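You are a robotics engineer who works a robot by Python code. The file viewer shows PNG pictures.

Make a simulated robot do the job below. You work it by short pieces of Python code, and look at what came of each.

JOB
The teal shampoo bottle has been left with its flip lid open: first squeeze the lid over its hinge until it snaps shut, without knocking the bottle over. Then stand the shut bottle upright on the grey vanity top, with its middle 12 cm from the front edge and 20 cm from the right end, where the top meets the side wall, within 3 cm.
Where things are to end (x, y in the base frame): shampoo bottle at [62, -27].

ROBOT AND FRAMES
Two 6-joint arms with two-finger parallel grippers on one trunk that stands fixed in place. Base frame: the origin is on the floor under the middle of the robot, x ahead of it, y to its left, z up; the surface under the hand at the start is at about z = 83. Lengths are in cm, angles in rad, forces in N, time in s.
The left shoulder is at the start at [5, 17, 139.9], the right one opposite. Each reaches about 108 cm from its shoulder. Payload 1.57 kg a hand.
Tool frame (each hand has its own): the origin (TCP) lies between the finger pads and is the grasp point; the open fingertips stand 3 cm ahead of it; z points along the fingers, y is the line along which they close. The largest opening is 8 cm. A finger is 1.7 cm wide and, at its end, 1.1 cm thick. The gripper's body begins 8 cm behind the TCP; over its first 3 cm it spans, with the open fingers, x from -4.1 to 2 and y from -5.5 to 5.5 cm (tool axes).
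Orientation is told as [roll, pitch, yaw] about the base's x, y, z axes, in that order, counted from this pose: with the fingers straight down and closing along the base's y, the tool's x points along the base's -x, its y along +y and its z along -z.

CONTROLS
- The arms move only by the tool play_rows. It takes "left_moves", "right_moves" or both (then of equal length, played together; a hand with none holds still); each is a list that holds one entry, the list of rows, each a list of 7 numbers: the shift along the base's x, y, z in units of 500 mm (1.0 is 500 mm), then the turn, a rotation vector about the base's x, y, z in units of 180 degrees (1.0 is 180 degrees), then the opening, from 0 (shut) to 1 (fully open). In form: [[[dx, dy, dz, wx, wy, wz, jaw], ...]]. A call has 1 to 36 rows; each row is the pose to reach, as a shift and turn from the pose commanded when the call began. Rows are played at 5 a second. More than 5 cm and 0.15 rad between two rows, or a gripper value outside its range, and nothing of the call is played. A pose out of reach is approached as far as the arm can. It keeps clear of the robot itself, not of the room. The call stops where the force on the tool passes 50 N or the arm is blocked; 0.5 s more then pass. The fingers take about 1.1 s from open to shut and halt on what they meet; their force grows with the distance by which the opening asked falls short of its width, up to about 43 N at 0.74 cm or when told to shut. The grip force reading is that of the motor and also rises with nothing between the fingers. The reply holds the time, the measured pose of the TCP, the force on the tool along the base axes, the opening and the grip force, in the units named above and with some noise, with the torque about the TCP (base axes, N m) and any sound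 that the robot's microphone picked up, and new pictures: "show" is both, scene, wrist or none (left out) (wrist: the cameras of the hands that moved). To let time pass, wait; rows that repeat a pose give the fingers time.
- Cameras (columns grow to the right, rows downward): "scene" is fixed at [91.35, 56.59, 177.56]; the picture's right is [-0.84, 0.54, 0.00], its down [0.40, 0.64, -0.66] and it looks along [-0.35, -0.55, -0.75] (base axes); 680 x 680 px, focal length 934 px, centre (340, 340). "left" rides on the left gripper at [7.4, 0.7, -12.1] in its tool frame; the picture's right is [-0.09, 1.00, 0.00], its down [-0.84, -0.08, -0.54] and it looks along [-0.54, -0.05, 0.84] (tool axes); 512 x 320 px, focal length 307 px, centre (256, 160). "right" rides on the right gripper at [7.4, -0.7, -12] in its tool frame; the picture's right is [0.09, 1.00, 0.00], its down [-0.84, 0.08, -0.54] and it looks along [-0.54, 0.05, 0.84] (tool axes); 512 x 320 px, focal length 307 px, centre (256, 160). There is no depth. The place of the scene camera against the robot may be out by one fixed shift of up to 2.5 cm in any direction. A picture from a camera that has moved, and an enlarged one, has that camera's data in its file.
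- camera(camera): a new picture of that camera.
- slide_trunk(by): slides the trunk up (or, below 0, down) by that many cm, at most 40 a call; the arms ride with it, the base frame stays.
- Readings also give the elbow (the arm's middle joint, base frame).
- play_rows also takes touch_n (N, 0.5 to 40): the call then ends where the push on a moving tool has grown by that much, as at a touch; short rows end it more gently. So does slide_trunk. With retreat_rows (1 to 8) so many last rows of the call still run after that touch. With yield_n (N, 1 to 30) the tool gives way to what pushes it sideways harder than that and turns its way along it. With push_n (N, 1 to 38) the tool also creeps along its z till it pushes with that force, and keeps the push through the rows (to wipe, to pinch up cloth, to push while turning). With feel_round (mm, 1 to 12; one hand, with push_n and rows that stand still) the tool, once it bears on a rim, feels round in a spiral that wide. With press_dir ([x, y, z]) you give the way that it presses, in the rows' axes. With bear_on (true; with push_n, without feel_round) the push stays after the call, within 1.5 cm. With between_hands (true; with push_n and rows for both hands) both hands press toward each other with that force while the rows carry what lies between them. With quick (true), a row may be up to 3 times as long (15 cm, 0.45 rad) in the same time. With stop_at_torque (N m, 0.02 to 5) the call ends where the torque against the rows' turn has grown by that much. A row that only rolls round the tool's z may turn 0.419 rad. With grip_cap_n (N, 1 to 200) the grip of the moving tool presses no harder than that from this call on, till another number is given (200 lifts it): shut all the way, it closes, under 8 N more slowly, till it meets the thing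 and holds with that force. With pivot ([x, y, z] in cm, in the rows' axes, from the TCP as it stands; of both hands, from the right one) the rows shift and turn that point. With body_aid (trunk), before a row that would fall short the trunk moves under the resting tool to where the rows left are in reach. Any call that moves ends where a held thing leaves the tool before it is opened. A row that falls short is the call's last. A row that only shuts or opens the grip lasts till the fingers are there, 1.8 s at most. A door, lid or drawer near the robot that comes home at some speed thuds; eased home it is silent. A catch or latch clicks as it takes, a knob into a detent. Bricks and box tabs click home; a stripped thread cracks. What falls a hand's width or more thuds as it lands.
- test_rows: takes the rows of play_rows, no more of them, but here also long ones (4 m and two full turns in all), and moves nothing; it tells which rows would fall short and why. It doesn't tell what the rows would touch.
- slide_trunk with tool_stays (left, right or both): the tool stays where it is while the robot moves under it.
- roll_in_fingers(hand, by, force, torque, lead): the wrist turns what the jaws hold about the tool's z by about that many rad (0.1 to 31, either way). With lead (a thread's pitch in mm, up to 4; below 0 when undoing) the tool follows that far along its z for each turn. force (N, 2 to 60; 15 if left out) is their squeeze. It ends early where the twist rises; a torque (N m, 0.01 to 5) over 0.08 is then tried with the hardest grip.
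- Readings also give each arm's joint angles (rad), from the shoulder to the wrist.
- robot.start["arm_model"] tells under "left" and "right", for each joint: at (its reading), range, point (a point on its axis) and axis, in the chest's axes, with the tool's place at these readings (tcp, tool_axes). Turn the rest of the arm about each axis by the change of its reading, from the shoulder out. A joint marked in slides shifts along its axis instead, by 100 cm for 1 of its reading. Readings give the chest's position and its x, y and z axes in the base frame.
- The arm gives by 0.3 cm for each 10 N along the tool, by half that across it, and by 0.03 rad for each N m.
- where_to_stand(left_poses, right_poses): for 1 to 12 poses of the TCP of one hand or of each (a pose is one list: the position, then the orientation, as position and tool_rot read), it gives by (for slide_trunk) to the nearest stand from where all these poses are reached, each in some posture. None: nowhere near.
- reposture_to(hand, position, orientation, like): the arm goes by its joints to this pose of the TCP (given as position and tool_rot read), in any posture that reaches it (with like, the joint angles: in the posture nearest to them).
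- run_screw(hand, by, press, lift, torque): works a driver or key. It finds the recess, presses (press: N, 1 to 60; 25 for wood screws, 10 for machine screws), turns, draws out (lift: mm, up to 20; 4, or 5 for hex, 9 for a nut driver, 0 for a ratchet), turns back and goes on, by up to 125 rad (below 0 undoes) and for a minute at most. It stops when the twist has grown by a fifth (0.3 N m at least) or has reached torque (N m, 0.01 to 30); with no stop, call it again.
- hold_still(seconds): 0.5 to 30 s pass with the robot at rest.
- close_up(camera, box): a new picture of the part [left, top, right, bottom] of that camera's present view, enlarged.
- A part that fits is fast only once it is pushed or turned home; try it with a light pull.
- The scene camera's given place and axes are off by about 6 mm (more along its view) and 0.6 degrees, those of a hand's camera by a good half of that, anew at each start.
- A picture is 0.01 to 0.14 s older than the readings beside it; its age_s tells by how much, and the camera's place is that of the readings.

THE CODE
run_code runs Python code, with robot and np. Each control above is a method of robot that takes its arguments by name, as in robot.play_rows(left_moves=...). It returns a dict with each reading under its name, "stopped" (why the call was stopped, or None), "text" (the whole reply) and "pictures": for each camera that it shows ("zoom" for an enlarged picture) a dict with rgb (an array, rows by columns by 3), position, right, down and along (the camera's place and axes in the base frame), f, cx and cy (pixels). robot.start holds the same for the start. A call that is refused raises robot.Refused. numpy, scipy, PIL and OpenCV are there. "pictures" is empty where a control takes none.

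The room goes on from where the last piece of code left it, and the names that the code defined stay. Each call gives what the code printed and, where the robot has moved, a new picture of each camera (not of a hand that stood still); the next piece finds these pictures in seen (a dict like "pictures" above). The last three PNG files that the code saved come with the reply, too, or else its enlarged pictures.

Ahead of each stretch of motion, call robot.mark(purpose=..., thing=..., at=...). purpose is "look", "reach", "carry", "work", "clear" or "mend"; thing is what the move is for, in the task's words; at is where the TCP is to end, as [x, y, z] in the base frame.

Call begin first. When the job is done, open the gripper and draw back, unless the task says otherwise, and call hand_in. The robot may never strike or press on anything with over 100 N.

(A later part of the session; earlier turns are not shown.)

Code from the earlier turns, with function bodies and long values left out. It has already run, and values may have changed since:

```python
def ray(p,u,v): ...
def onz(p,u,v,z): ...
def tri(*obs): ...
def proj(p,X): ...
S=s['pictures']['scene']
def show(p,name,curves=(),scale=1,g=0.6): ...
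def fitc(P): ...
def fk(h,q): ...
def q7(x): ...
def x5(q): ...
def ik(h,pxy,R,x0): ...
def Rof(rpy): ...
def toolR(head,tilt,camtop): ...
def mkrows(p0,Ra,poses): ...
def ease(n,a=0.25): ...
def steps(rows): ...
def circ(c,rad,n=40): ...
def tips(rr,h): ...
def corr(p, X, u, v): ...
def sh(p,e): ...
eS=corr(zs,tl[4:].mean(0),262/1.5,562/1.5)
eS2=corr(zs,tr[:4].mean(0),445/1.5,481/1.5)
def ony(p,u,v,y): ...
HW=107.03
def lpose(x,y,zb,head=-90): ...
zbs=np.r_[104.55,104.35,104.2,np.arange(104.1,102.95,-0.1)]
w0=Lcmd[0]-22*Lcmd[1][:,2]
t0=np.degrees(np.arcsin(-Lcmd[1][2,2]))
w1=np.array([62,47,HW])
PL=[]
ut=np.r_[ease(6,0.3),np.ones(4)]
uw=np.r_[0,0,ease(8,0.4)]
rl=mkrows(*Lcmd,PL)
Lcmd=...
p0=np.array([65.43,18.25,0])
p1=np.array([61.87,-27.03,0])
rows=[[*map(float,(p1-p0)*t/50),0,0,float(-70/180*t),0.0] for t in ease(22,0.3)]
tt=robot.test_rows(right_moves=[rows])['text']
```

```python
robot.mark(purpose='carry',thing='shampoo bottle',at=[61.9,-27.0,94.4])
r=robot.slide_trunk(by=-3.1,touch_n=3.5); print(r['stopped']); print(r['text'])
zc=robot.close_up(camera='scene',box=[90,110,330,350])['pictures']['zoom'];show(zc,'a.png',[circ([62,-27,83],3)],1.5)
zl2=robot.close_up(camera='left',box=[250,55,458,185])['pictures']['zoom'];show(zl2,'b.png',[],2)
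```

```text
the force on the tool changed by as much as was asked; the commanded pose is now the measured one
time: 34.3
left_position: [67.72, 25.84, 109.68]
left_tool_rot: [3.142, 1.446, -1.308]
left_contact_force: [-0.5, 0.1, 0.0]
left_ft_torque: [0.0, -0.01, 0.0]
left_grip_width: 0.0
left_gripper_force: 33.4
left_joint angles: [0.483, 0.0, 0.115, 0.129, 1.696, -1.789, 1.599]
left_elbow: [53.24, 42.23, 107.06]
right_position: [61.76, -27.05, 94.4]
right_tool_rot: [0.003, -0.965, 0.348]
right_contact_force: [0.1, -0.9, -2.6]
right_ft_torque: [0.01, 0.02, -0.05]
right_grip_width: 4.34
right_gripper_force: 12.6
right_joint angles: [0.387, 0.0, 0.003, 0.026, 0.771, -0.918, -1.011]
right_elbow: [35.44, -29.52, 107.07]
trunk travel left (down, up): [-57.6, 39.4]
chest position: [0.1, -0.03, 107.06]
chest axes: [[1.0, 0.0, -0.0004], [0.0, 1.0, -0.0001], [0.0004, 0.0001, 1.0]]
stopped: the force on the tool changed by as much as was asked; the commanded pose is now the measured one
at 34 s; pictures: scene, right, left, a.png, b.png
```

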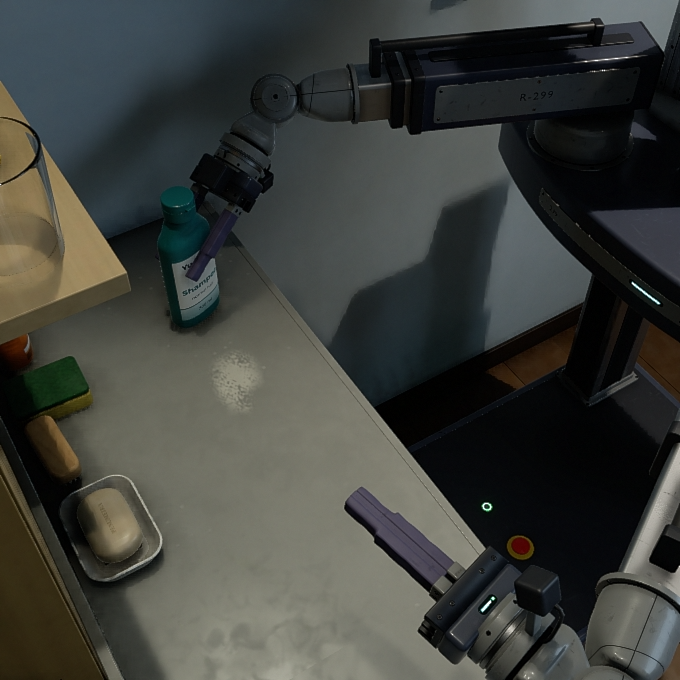

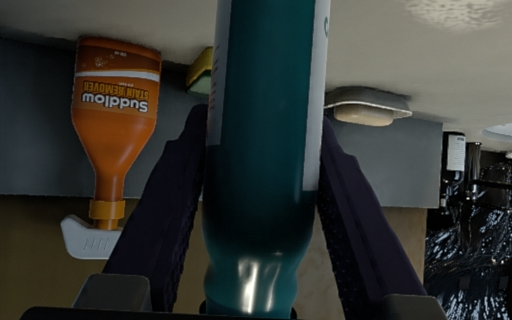

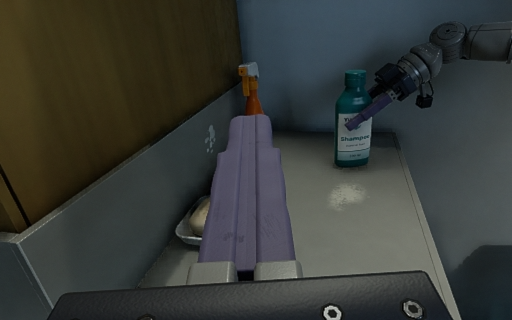

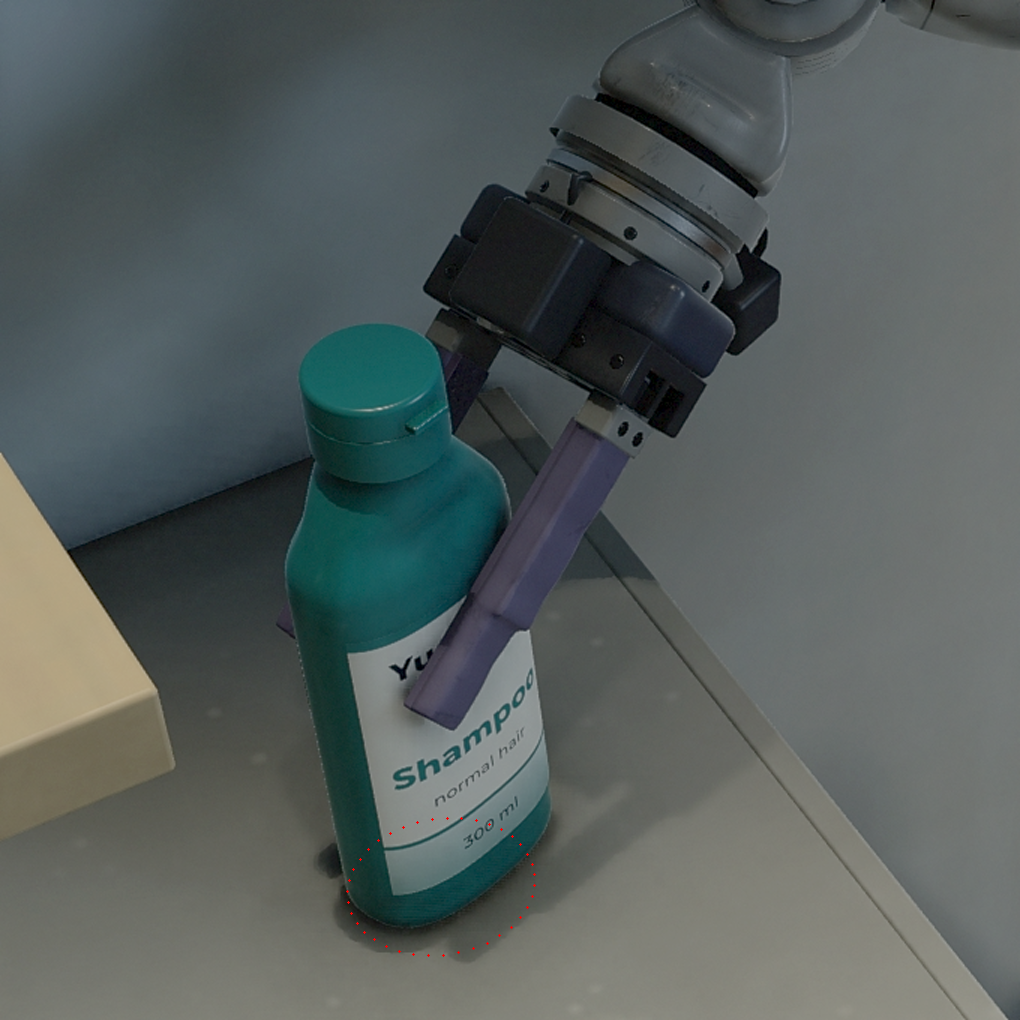

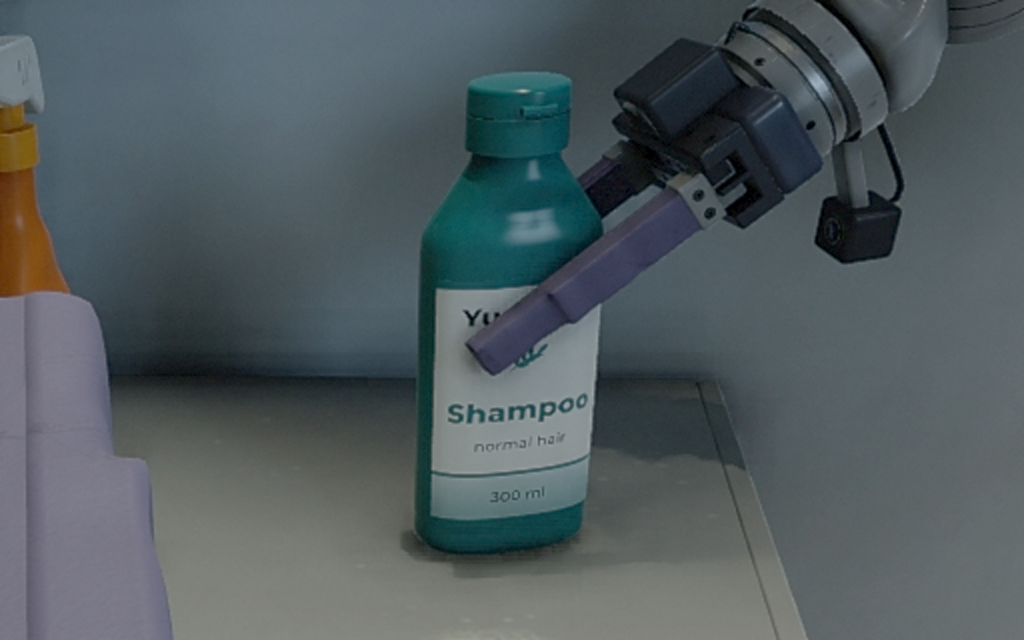

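```python
robot.mark(purpose='clear',thing='shampoo bottle',at=[61.8,-27.0,112.4])
r=robot.play_rows(right_moves=[[[0,0,0,0,0,0,j] for j in (0.58,0.7,0.85,1.0)]],left_moves=[[[0,0,0,0,0,0,j] for j in (0.25,0.5,0.75,1.0)]]); print(r['stopped']); print(r['text'])
zc=robot.close_up(camera='scene',box=[90,110,330,350])['pictures']['zoom'];show(zc,'a.png',[circ([62,-27,83],3)],1.5)
```

```text
None
time: 36.9
left_position: [67.63, 25.86, 109.75]
left_tool_rot: [3.129, 1.445, -1.319]
left_contact_force: [0.1, -0.2, 0.5]
left_mean force: [0.07, -0.04, 0.0]
left_ft_torque: [0.05, 0.0, 0.03]
left_grip_width: 8.02
left_gripper_force: 0.1
left_joint angles: [0.483, 0.0, 0.115, 0.129, 1.7, -1.789, 1.6]
left_elbow: [53.18, 41.93, 107.15]
right_position: [61.98, -27.0, 94.36]
right_tool_rot: [0.003, -0.965, 0.348]
right_contact_force: [0.5, 0.2, 0.2]
right_mean force: [-0.05, -0.07, -0.34]
right_ft_torque: [-0.02, 0.01, -0.01]
right_grip_width: 8.02
right_gripper_force: 0.0
right_joint angles: [0.387, 0.0, 0.003, 0.026, 0.771, -0.918, -1.009]
right_elbow: [35.44, -29.52, 107.07]
left joints allow a turn about the tool's z of: [4.538, -1.396]
right joints allow a turn about the tool's z of: [4.014, -1.92]
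trunk travel left (down, up): [-57.6, 39.4]
chest position: [0.08, -0.02, 107.07]
chest axes: [[1.0, 0.0, -0.0003], [0.0, 1.0, -0.0002], [0.0003, 0.0002, 1.0]]
at 37 s; pictures: scene, right, left, a.png
```

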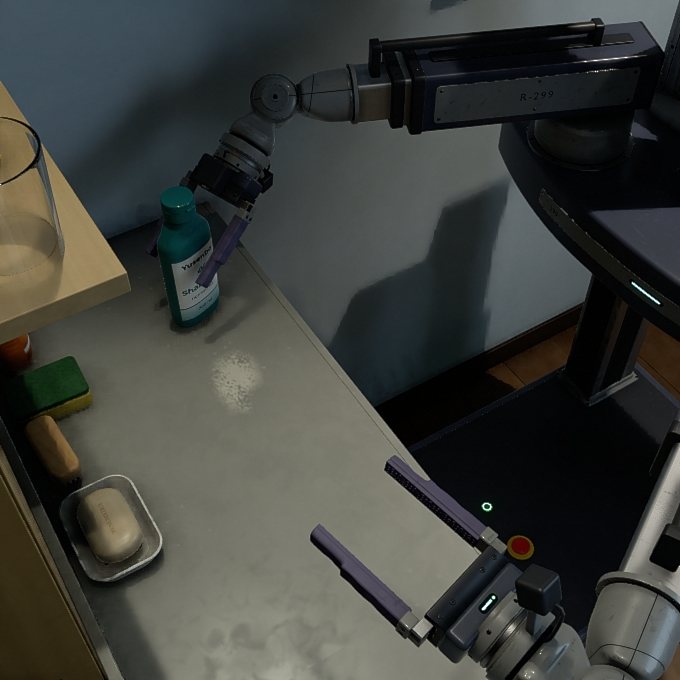

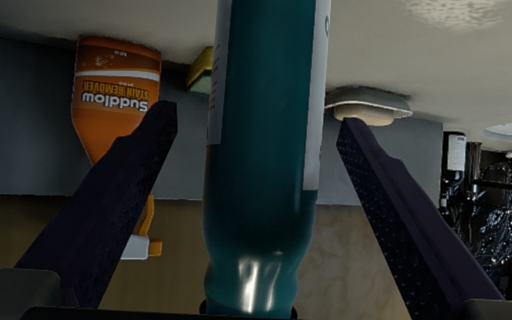

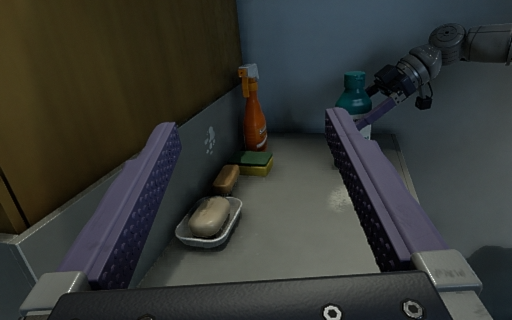

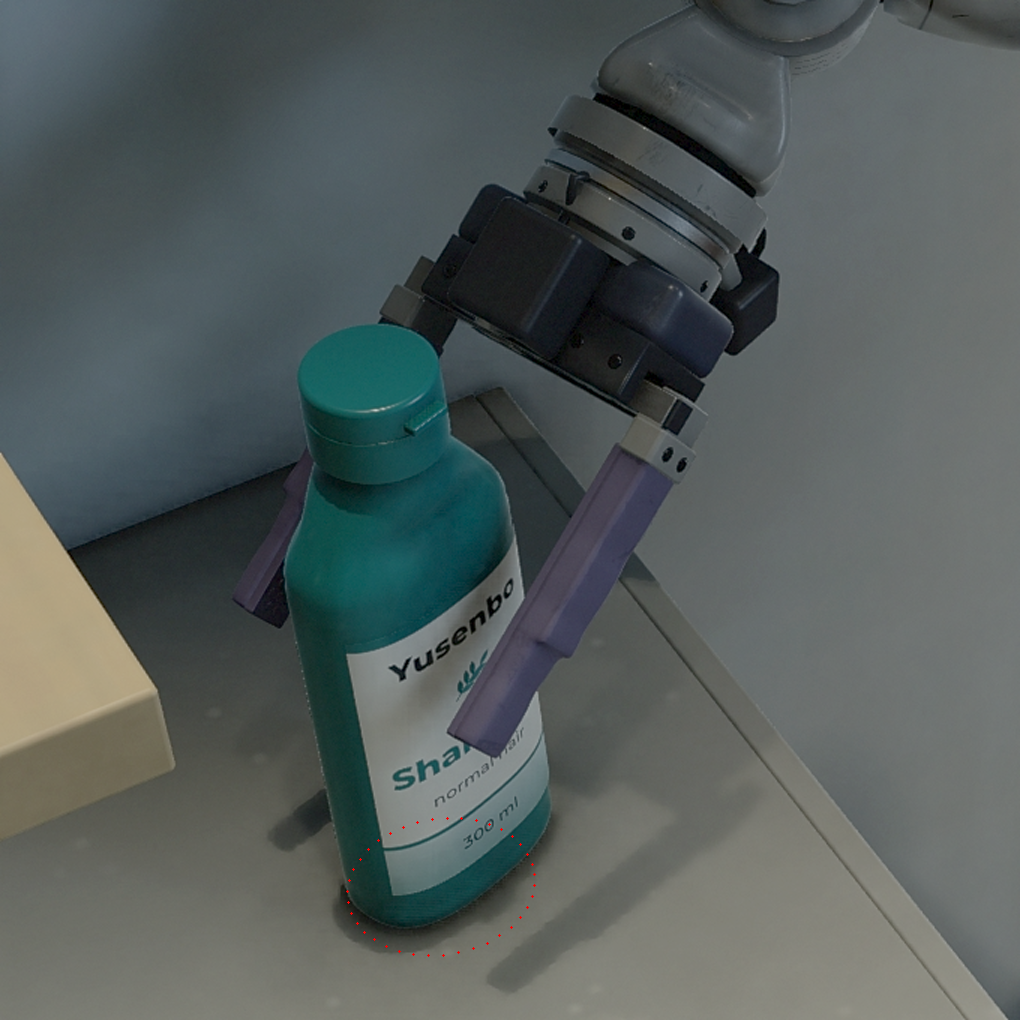

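```python
robot.mark(purpose='clear',thing='shampoo bottle',at=[61.9,-27.0,114.4])
r=robot.slide_trunk(by=20); print(r['stopped']); print(r['text'])
zc=robot.close_up(camera='scene',box=[90,110,330,350])['pictures']['zoom'];zcc=sh(zc,(eS+eS2)/2);show(zcc,'a.png',[circ([62,-27,83],3),circ([62,-27,103.7],1.95)],1.5)
c=onz(zcc,370/1.5,370/1.5,103.7); k=onz(zcc,502/1.5,388/1.5,83); Sc=sh(S,(eS+eS2)/2); e=onz(Sc,375,408,83)
print('lid centre',c,'corner',k,'from front',c[0]-np.interp(c[1],[k[1],e[1]],[k[0],e[0]]),'from wall',c[1]-onz(zcc,200/1.5,499/1.5,83)[1])
zq=robot.close_up(camera='scene',box=[125,160,238,273])['pictures']['zoom'];show(zq,'b.png')
```

```text
None
time: 39.8
left_position: [67.81, 25.86, 129.79]
left_tool_rot: [3.134, 1.447, -1.314]
left_contact_force: [0.5, 0.3, -0.6]
left_ft_torque: [0.02, 0.05, -0.02]
left_grip_width: 8.02
left_gripper_force: 0.0
left_joint angles: [0.483, 0.0, 0.115, 0.129, 1.696, -1.789, 1.599]
left_elbow: [53.12, 42.22, 126.94]
right_position: [61.97, -27.09, 114.47]
right_tool_rot: [0.003, -0.963, 0.348]
right_contact_force: [-0.1, -0.3, 0.7]
right_ft_torque: [0.0, 0.0, -0.02]
right_grip_width: 8.02
right_gripper_force: 0.0
right_joint angles: [0.387, 0.0, 0.003, 0.026, 0.77, -0.918, -1.009]
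right_elbow: [35.67, -29.78, 126.94]
trunk travel left (down, up): [-77.6, 19.4]
chest position: [0.09, 0.06, 127.15]
chest axes: [[1.0, 0.0, -0.0003], [0.0, 1.0, -0.0002], [0.0003, 0.0002, 1.0]]
lid centre [ 61.49 -26.55 103.7 ] corner [ 49.45 -46.7   83.  ] from front 11.858171616087127 from wall 20.528273745702037
at 40 s; pictures: scene, right, left, a.png, b.png
```

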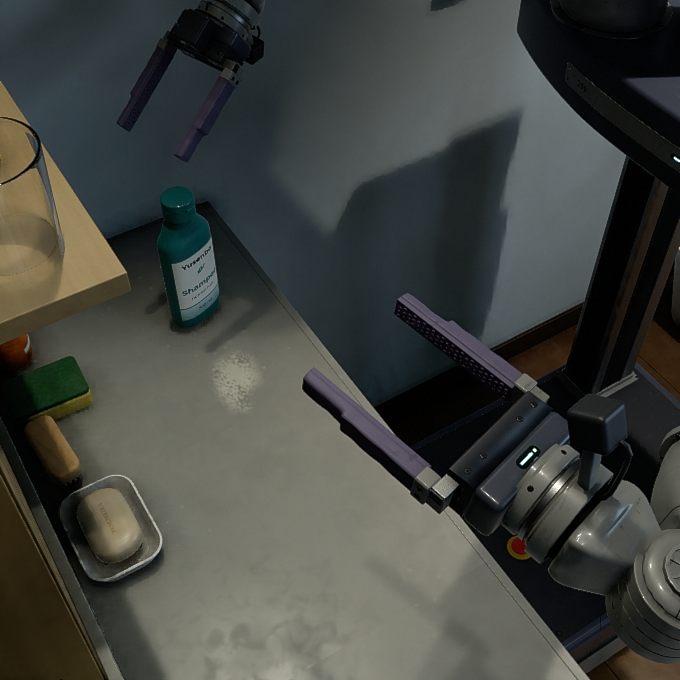

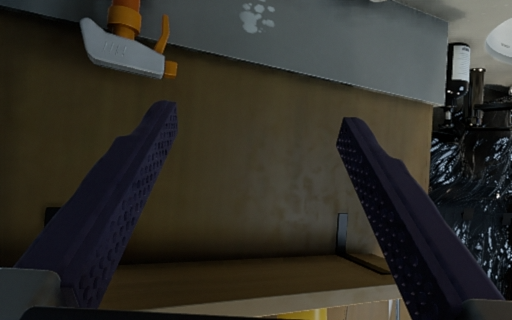

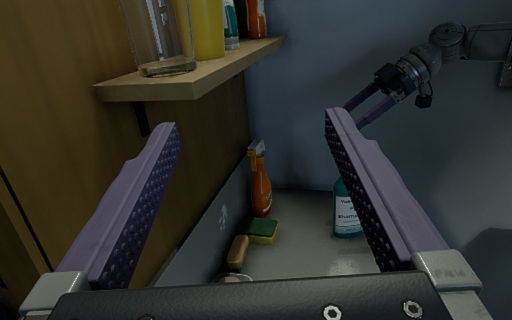

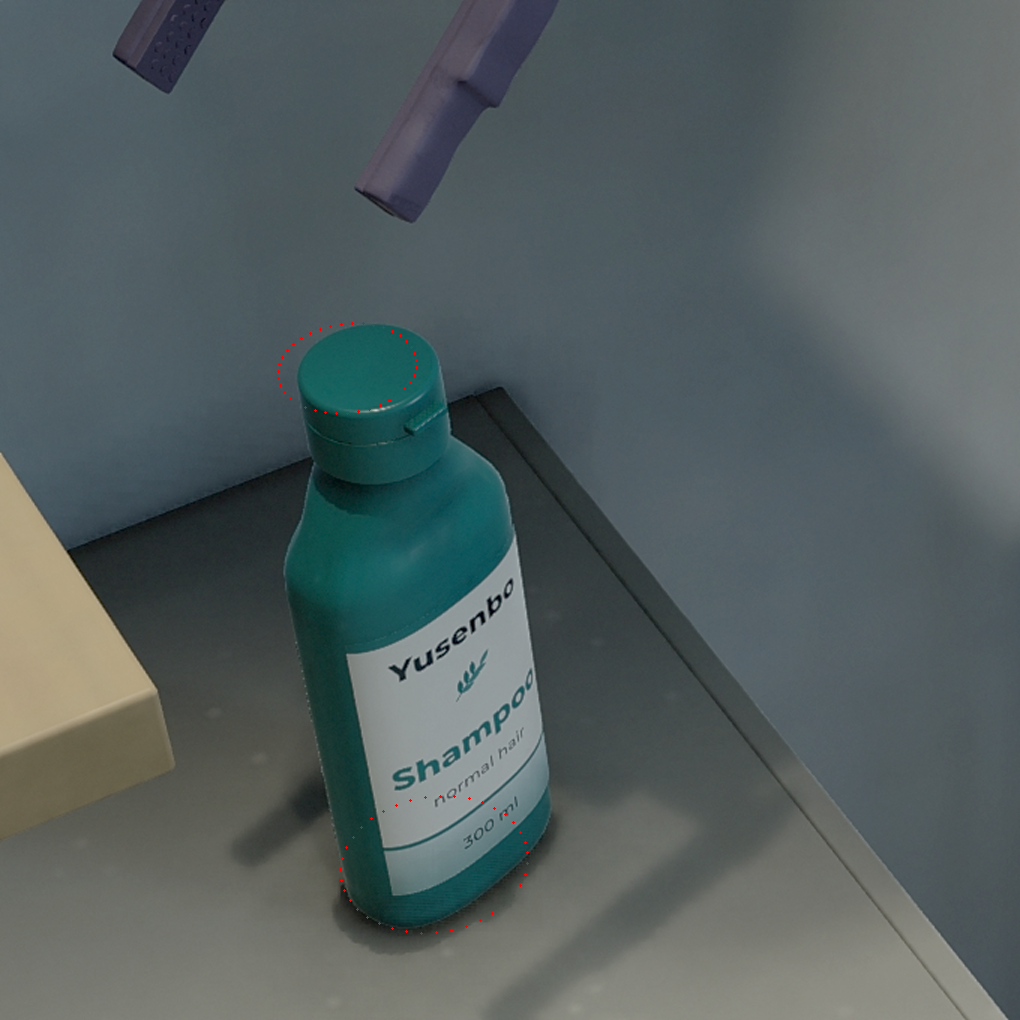

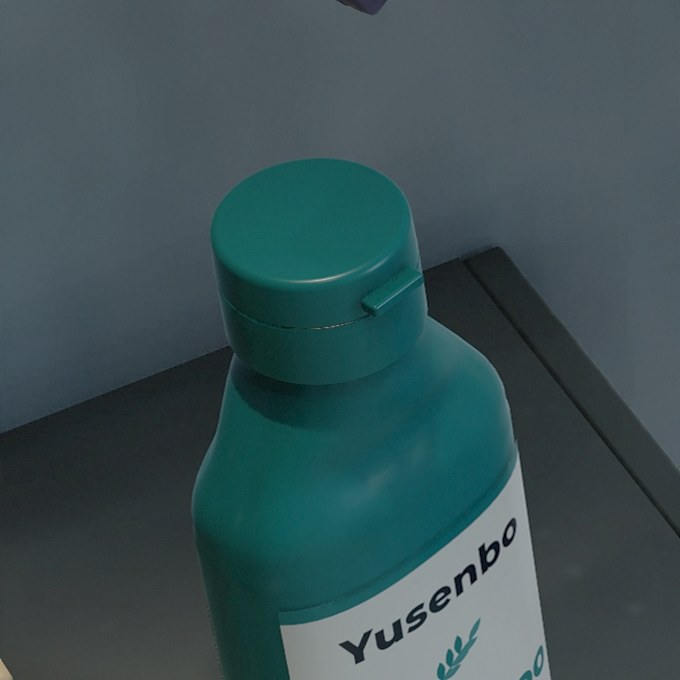

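Request:
hand_in()

```text
Handed in.
```

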